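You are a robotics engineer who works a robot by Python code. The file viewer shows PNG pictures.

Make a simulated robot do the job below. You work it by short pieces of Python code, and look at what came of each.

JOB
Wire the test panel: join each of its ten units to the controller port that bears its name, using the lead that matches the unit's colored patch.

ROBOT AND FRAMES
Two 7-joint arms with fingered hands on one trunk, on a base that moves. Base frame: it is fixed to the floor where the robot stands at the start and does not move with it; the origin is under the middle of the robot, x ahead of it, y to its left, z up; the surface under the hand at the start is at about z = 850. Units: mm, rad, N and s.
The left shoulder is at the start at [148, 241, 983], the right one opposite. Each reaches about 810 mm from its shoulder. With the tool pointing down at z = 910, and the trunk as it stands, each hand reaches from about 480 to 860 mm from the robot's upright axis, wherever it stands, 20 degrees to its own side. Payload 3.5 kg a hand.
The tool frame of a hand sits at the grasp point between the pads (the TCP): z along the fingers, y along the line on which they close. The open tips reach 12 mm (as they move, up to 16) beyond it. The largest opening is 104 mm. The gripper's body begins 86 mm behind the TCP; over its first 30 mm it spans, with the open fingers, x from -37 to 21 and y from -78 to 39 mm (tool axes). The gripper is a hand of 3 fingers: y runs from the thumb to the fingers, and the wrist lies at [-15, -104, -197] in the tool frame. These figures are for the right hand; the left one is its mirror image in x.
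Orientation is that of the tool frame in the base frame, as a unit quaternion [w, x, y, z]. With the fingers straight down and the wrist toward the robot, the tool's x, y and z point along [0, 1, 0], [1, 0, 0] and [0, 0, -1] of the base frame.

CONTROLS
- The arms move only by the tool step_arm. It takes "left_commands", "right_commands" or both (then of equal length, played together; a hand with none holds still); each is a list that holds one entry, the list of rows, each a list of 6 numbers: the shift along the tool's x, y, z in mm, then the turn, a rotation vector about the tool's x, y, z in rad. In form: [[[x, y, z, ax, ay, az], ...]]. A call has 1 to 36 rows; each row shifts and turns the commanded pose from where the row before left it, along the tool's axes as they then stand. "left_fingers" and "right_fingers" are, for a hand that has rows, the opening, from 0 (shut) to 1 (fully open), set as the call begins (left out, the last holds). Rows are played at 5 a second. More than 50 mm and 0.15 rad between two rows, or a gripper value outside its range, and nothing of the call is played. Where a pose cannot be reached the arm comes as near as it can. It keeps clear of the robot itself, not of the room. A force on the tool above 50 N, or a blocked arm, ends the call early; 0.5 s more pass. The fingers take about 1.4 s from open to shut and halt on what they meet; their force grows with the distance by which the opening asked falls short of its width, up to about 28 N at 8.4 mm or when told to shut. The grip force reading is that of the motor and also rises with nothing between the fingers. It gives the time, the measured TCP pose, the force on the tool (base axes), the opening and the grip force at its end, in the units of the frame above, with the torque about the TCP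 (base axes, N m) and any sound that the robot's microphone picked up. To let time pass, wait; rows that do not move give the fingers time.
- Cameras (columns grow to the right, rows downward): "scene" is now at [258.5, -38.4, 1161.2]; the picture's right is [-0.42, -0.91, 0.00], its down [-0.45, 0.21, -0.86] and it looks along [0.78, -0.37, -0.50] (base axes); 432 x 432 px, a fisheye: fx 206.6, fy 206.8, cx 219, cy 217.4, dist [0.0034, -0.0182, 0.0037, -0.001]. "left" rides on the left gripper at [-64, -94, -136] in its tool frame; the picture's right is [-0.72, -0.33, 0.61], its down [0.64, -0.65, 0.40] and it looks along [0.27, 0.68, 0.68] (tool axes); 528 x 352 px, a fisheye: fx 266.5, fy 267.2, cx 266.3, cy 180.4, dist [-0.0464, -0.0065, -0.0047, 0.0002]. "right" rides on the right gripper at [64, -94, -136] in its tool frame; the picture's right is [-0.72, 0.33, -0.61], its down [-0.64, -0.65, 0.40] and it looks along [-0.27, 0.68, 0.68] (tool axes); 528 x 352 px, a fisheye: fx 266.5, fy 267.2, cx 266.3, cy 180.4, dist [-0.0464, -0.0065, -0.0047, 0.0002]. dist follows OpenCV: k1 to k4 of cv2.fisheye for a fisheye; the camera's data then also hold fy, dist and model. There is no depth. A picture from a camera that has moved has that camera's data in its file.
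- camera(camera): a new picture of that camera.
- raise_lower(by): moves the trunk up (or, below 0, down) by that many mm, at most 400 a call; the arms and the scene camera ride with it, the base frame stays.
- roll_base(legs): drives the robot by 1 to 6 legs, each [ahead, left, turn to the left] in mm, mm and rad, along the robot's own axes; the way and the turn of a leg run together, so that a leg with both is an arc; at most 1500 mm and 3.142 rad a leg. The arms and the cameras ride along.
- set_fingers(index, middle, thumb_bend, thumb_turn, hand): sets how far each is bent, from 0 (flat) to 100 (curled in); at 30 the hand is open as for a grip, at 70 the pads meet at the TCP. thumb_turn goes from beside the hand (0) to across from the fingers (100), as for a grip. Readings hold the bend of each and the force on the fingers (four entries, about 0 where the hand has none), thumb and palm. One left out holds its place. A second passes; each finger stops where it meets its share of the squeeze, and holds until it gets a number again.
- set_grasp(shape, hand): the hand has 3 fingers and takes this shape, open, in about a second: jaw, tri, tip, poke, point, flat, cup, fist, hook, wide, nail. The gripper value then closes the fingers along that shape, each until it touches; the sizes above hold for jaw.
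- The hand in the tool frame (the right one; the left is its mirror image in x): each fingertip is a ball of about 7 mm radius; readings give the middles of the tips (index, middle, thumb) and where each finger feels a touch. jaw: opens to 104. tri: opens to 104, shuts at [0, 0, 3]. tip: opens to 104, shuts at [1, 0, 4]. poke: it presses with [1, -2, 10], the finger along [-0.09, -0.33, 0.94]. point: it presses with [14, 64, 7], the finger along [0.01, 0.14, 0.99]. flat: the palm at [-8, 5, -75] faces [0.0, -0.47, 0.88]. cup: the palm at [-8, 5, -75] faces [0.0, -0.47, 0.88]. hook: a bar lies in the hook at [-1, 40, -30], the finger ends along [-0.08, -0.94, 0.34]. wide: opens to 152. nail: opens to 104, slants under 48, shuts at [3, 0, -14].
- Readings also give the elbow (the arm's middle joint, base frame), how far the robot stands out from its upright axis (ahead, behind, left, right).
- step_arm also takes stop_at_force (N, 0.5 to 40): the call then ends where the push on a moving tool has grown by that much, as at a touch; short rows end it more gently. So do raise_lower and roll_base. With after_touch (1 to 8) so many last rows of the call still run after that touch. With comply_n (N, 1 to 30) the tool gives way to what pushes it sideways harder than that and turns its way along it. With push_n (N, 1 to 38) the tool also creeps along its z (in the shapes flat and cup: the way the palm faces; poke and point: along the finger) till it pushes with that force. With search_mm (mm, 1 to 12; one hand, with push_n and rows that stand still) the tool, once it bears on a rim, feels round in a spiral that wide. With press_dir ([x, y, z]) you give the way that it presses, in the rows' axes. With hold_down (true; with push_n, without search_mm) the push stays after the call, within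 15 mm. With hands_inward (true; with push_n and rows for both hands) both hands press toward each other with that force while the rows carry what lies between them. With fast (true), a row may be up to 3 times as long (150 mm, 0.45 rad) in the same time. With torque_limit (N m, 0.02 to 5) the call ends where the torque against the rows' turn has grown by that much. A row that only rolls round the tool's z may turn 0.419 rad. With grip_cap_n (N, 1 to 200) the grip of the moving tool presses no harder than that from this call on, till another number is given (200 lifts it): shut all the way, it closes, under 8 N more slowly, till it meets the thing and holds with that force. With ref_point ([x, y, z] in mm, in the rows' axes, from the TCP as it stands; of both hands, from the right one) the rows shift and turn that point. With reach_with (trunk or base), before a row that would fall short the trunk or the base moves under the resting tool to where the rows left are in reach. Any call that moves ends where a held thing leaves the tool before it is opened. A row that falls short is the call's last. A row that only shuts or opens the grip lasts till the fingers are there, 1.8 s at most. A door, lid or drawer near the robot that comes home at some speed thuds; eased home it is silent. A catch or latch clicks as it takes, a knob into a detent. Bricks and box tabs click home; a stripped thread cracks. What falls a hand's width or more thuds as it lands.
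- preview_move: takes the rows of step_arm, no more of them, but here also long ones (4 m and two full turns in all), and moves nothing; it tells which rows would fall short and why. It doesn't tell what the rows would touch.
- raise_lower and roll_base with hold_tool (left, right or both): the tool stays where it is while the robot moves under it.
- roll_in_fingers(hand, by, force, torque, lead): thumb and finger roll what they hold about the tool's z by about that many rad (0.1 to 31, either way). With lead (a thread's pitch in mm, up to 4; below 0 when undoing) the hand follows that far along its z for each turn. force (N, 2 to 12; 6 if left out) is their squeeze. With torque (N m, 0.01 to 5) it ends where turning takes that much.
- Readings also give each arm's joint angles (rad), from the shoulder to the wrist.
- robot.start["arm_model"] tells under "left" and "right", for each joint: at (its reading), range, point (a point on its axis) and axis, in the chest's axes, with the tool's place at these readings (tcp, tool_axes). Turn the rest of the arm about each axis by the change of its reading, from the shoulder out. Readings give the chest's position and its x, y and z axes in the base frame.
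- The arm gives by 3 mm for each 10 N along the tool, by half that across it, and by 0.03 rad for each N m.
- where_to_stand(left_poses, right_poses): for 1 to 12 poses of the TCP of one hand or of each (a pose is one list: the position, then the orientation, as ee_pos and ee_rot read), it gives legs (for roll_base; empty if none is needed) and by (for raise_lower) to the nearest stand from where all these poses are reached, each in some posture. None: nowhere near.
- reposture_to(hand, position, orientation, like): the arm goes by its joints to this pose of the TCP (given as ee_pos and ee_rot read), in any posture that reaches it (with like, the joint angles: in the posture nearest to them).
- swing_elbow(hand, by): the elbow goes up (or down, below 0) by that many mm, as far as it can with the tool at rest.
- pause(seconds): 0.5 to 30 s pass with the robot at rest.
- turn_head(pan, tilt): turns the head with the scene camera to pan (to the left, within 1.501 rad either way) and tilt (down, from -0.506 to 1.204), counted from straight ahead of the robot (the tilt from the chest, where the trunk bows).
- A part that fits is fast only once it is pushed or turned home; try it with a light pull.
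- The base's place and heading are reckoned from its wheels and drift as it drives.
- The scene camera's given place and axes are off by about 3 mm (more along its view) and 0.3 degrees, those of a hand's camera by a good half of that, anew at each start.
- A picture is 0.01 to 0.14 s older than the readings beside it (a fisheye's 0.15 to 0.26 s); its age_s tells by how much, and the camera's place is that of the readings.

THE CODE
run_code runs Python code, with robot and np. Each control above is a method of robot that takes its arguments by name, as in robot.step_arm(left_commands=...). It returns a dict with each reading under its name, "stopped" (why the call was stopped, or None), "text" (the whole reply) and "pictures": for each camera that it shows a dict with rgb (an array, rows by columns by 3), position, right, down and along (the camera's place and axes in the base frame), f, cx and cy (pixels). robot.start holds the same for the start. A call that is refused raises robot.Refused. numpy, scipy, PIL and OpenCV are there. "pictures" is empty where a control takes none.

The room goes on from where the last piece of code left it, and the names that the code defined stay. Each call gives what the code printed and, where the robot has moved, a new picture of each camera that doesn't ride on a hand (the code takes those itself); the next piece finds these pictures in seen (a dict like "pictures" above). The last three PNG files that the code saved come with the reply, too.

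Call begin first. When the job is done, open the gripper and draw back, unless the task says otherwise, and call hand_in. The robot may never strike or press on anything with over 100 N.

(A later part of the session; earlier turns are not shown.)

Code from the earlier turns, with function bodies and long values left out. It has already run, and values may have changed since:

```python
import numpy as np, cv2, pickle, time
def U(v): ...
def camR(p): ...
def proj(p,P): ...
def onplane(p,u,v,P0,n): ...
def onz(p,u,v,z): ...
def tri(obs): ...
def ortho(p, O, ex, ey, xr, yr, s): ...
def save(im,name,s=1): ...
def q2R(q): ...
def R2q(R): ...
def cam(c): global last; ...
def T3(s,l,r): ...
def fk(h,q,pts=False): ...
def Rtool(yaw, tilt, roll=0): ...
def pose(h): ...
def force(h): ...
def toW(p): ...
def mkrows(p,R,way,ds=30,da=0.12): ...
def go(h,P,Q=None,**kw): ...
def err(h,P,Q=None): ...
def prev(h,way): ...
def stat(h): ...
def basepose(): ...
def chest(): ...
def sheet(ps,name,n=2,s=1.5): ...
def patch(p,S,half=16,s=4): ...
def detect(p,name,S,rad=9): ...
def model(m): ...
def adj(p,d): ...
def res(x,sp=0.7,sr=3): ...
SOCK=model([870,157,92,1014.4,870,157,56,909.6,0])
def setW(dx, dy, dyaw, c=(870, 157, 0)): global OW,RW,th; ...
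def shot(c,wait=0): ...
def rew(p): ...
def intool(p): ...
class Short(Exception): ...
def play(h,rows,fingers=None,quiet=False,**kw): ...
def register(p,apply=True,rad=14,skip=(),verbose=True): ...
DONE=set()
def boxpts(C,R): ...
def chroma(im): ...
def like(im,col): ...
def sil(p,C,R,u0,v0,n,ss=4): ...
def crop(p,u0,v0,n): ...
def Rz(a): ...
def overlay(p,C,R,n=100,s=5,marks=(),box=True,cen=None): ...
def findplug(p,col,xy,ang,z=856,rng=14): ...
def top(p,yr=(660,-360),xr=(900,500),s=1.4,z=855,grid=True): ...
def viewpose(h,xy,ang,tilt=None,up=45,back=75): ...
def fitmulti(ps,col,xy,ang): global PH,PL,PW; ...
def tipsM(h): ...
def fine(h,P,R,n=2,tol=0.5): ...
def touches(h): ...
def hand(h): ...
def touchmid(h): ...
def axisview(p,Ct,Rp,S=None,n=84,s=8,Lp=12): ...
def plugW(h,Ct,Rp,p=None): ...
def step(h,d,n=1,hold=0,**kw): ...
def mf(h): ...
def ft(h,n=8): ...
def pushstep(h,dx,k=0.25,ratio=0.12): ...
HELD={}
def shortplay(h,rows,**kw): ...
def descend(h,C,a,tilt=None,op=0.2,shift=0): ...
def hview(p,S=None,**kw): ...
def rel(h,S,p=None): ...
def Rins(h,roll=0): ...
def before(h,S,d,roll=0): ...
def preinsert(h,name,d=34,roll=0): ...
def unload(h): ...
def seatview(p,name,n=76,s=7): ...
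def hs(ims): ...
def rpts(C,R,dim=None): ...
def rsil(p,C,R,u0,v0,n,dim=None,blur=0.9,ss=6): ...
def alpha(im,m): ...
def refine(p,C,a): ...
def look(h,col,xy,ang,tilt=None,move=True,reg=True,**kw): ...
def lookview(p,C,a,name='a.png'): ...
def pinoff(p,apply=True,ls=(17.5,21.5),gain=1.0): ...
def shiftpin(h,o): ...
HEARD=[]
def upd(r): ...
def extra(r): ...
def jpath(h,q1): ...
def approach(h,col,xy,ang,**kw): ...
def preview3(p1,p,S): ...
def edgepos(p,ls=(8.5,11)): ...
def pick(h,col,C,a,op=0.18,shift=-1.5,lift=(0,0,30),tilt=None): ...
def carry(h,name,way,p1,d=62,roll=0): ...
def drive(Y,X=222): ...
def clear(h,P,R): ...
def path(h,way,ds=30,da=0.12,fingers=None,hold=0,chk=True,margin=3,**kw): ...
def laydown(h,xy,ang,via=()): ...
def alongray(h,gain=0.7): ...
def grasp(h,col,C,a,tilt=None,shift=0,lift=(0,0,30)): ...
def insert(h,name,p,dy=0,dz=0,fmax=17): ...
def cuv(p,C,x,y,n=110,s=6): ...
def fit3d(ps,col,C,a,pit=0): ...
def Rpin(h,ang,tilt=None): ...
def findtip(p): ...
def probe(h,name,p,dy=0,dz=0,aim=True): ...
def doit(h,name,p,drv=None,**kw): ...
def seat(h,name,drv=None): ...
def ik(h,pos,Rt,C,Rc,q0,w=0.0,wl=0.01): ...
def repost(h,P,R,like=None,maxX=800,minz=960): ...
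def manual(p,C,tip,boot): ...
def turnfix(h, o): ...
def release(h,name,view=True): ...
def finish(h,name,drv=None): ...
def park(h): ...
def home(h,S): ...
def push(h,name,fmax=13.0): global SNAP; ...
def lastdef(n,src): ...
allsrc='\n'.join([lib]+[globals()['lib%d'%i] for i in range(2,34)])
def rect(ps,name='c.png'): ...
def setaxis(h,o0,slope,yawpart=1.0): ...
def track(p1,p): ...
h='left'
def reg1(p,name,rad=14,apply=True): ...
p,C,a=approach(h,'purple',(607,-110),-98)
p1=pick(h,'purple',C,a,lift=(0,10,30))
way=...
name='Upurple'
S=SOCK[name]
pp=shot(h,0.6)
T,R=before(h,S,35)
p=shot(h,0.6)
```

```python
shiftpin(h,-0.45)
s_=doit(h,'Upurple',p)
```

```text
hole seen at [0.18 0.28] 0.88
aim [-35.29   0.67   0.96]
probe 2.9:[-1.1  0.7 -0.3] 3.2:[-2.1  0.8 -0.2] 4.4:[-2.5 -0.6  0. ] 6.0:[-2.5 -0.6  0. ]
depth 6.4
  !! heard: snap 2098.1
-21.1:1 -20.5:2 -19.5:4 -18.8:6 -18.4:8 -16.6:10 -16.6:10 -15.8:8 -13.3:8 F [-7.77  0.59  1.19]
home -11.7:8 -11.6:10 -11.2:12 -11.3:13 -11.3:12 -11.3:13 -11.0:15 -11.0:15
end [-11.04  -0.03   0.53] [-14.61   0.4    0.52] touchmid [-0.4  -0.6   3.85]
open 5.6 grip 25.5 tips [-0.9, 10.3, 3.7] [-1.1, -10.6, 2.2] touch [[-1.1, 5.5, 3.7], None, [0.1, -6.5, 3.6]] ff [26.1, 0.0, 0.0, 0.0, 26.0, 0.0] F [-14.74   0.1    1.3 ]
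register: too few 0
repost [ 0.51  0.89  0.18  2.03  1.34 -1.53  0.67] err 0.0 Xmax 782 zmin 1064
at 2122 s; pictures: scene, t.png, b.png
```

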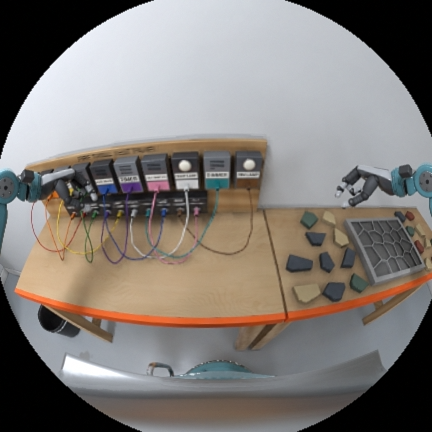

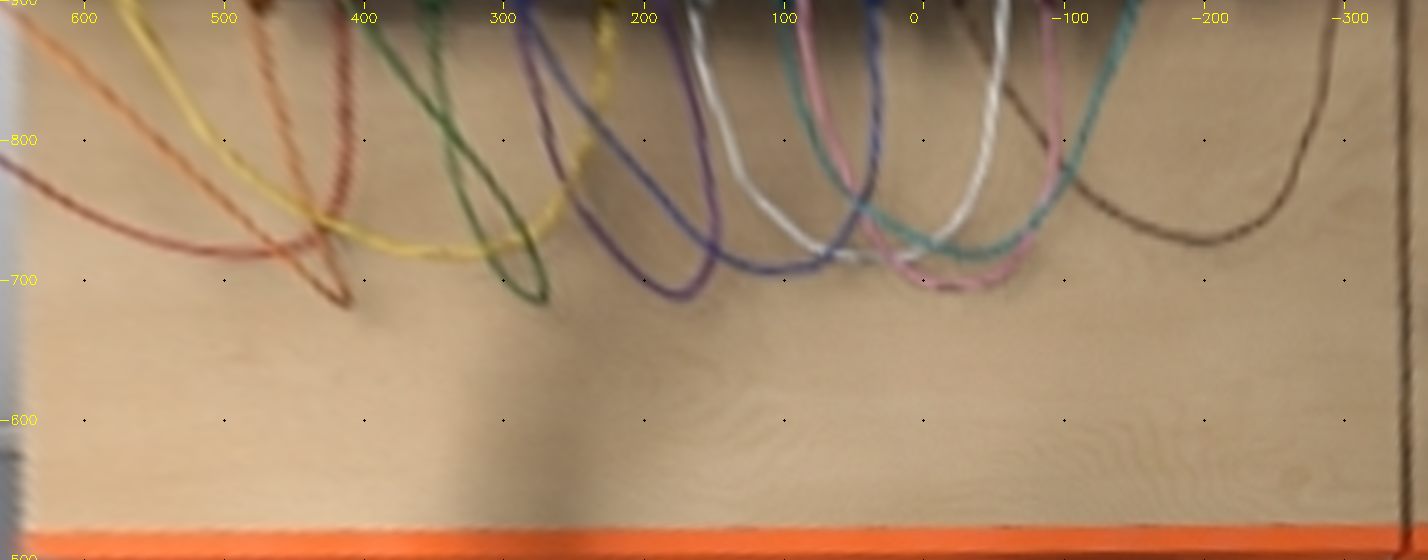

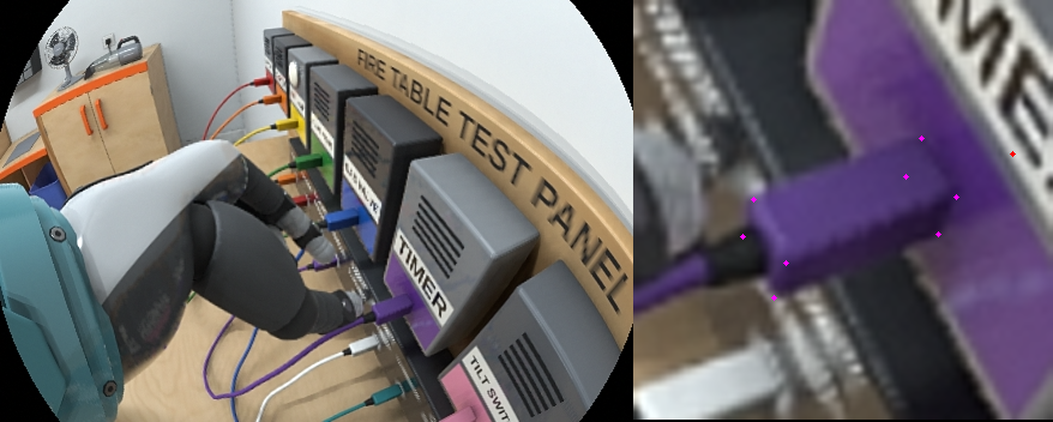

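```python
print(lastdef('seatview',allsrc))
h='left'
PIC={}
def station(h,Y,X=800,z=1075,tilt=30):
    R=Rpin(h,0,tilt)
    t=prev(h,[(np.array([X,Y,z]),R)]).split('\n')[0]
    if 'every row' not in t: print(t); return
    go(h,[X,Y,z],R,ds=25,hold=2,stop_at_force=4,margin=10)
    PIC[(h,Y)]=shot(h,0.7); return PIC[(h,Y)]
go(h,[760,200,1110],Rpin(h,-10,35),stop_at_force=4,margin=10)
for Y in (270,200,110):
    q=station(h,Y)
    if q is not None: print(q['position'])
save(hs([PIC[k]['rgb'] for k in PIC]),'a.png',1.2)
```

```text
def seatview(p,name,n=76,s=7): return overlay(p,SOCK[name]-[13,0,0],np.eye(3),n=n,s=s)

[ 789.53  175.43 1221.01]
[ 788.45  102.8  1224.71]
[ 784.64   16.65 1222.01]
at 2140 s; pictures: scene, a.png
```

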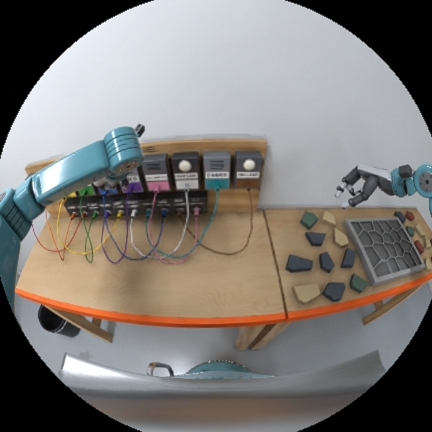

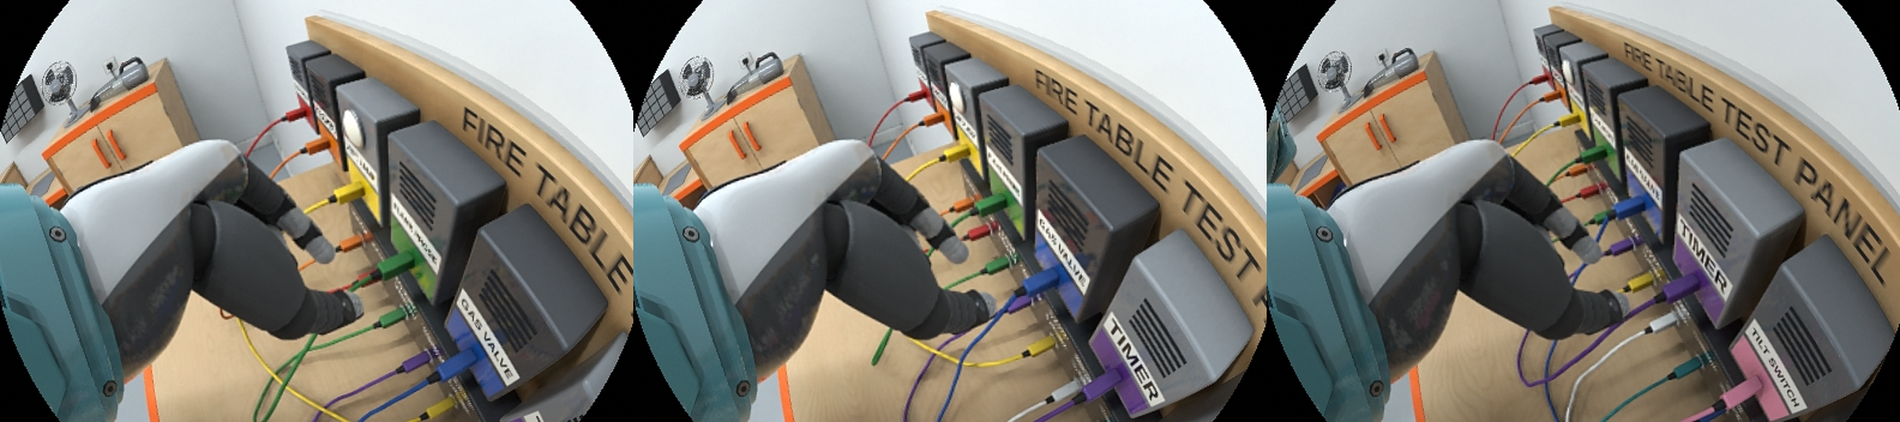

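```python
def strip(p,row,yr,s=3.0,xr=(885,815)):
    z=SOCK[row+'red'][2]+5.7
    im=ortho(p,[0,0,z],[0,1,0],[1,0,0],yr,xr,s).copy()
    for X in (870,844):
        k=int((xr[0]-X)*s)
        for x in range(0,im.shape[1],9): im[k,x:x+2]=(255,0,255)
    return im
ims=[strip(PIC[k],'P',(440,-10)) for k in PIC]
save(np.vstack(ims),'a.png')
```

```text
at 2140 s; pictures: a.png
```

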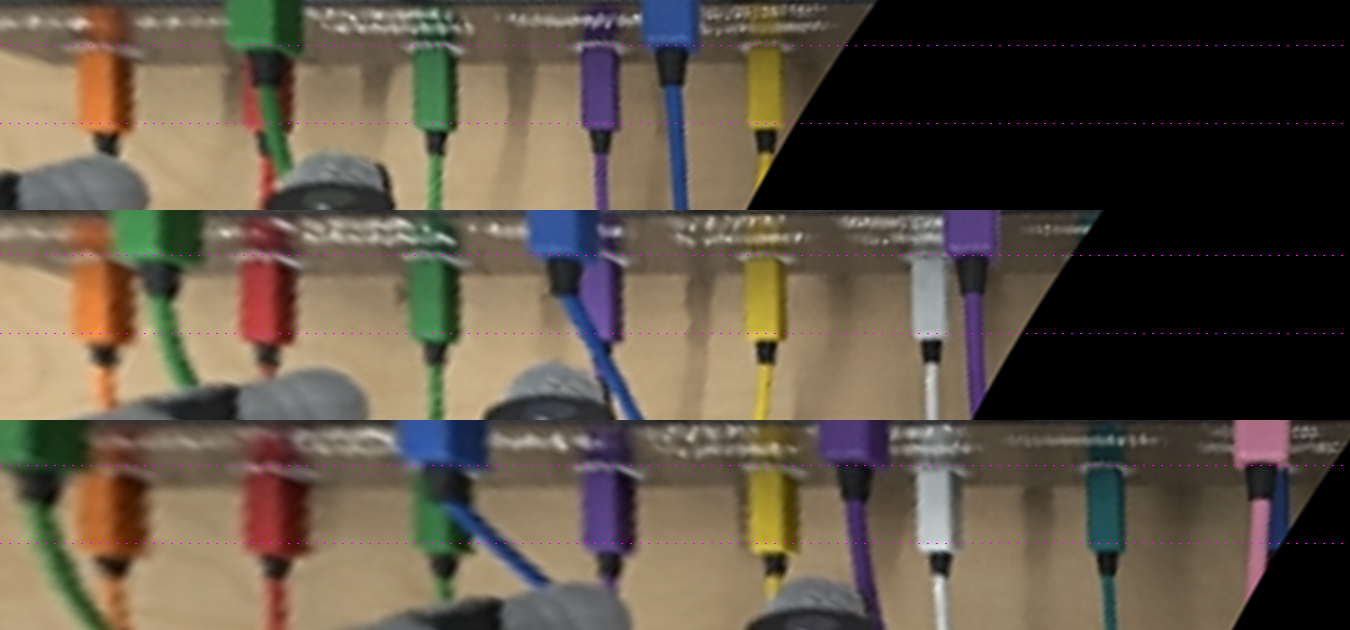

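```python
A=[strip(PIC[('left',270)],'U',(600,150)),strip(PIC[('left',110)],'U',(440,-10))]
drive(-340)
for Y in (-60,-160):
    station('left',Y,X=795)
B=[strip(PIC[('left',-60)],'P',(200,-250)),strip(PIC[('left',-160)],'P',(200,-250)),strip(PIC[('left',-60)],'U',(150,-300)),strip(PIC[('left',-160)],'U',(150,-300))]
save(np.vstack(A+B),'a.png')
```

```text
base [ 220.28 -344.23   -0.  ]
at 2149 s; pictures: scene, a.png
```

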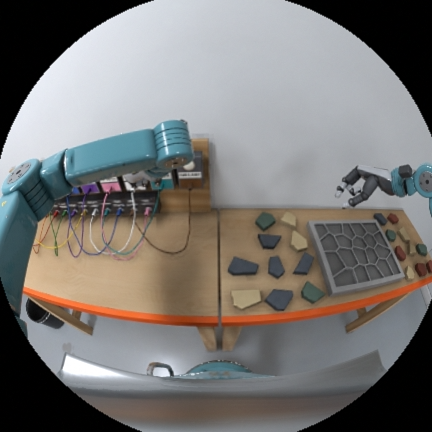

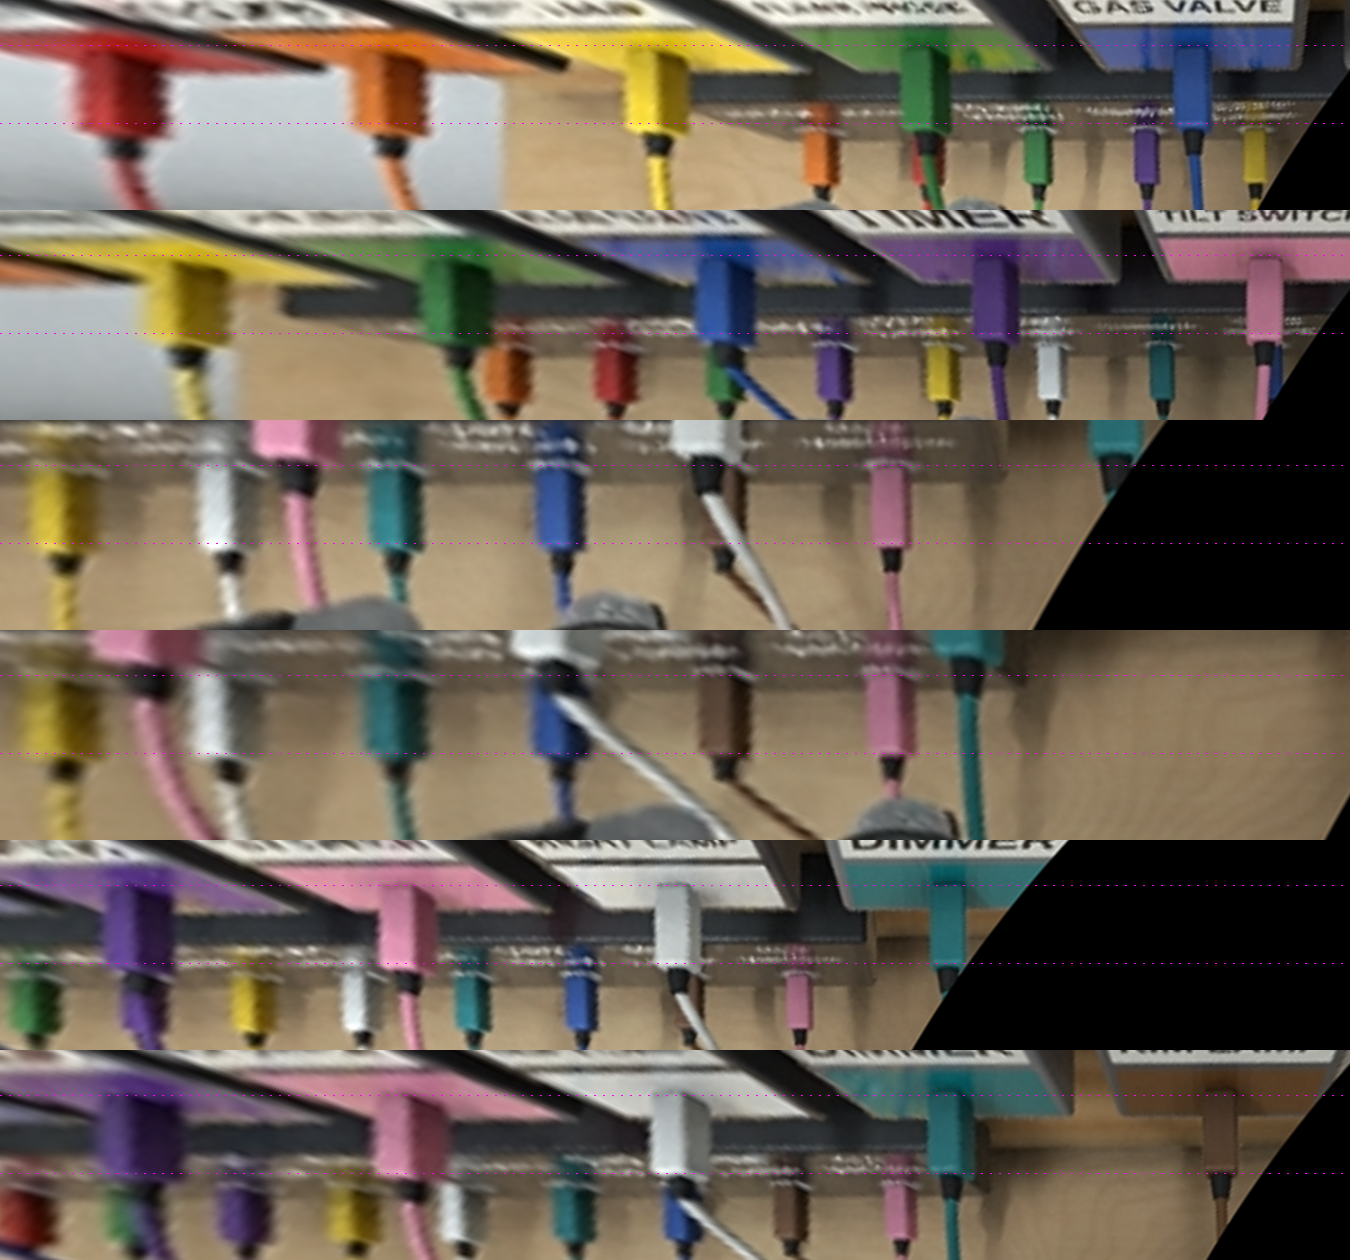

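```python
go('left',[750,-140,1125],Rpin('left',-10,38),stop_at_force=4)
try: park('left')
except AssertionError:
    go('left',[750,-140,1170],Rpin('left',-25,40),chk=False); park('left')
for hh in ('left','right'): shortplay(hh,[[0]*6]*8,fingers=1.0)
drive(150,150)
upd(robot.turn_head(pan=0.0,tilt=0.45))
upd(robot.pause(seconds=3.0))
s_=shot('scene',0.5)
for hh in ('left','right'): stat(hh)
save(ortho(s_,[870,0,0],[0,1,0],[0,0,1],(650,-340),(1170,820),1.4),'a.png')
print(len(DONE),[ (round(t),l) for t,l in HEARD][-12:])
```

```text
repost [ 0.53  0.89  0.13  2.02  1.34 -1.5   0.67] err 0.0 Xmax 751 zmin 1089
base [156.34 165.68   0.  ]  
left p [ 623.37  467.12 1110.6 ] z [-0.   -0.57 -0.82] F [0.31 0.32 0.  ] open 102.7 grip 0.0 q [ 0.51  1.07  0.02  2.02  1.45 -1.31  0.7 ] elb [ 296.74  673.19 1114.3 ]
right p [ 630.28 -123.39 1109.5 ] z [-0.01  0.57 -0.82] F [-0.05 -1.08 -0.7 ] open 92.6 grip 0.1 q [ 0.6   1.22 -0.19  2.    1.54 -1.15  0.7 ] elb [ 290.15 -351.45 1153.2 ]
20 [(934, 'heard: thud'), (1170, 'heard: snap'), (1263, 'heard: snap'), (1338, 'heard: snap'), (1413, 'heard: snap'), (1491, 'heard: snap'), (1631, 'heard: snap'), (1725, 'heard: snap'), (1810, 'heard: snap'), (1927, 'heard: snap'), (2009, 'heard: snap'), (2098, 'heard: snap')]
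at 2174 s; pictures: scene, a.png
```

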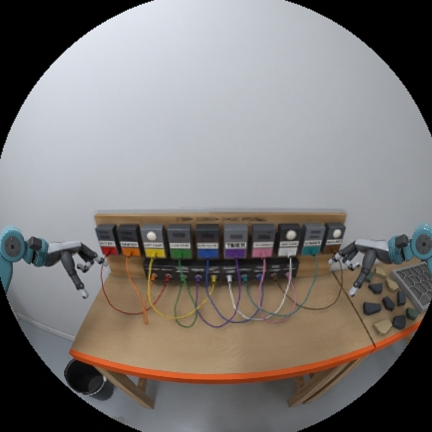

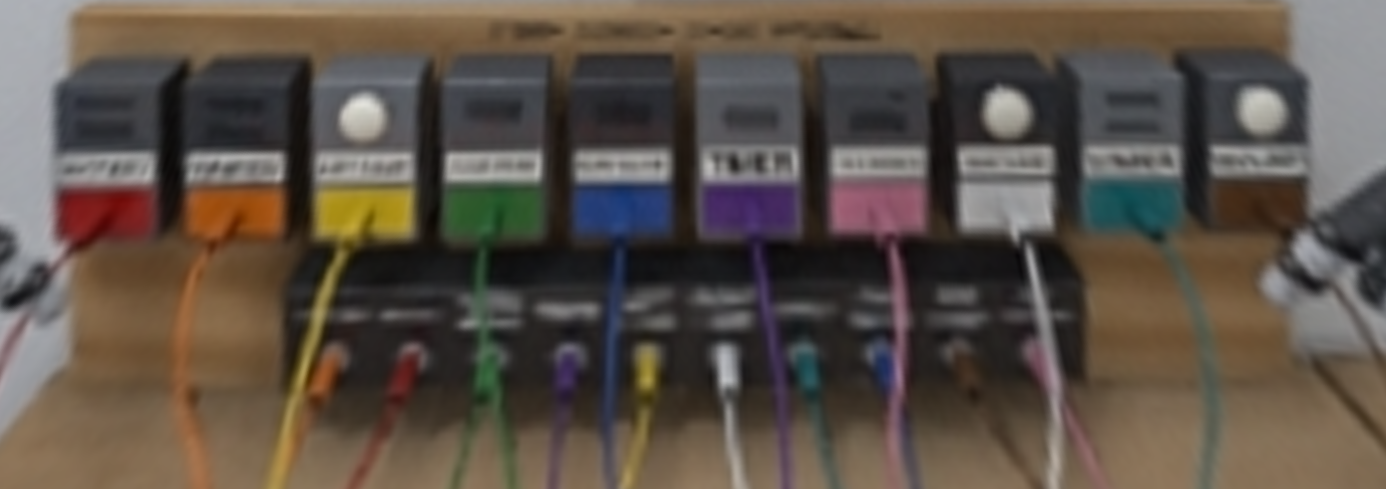

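Request:
hand_in()

```text
Handed in.
```

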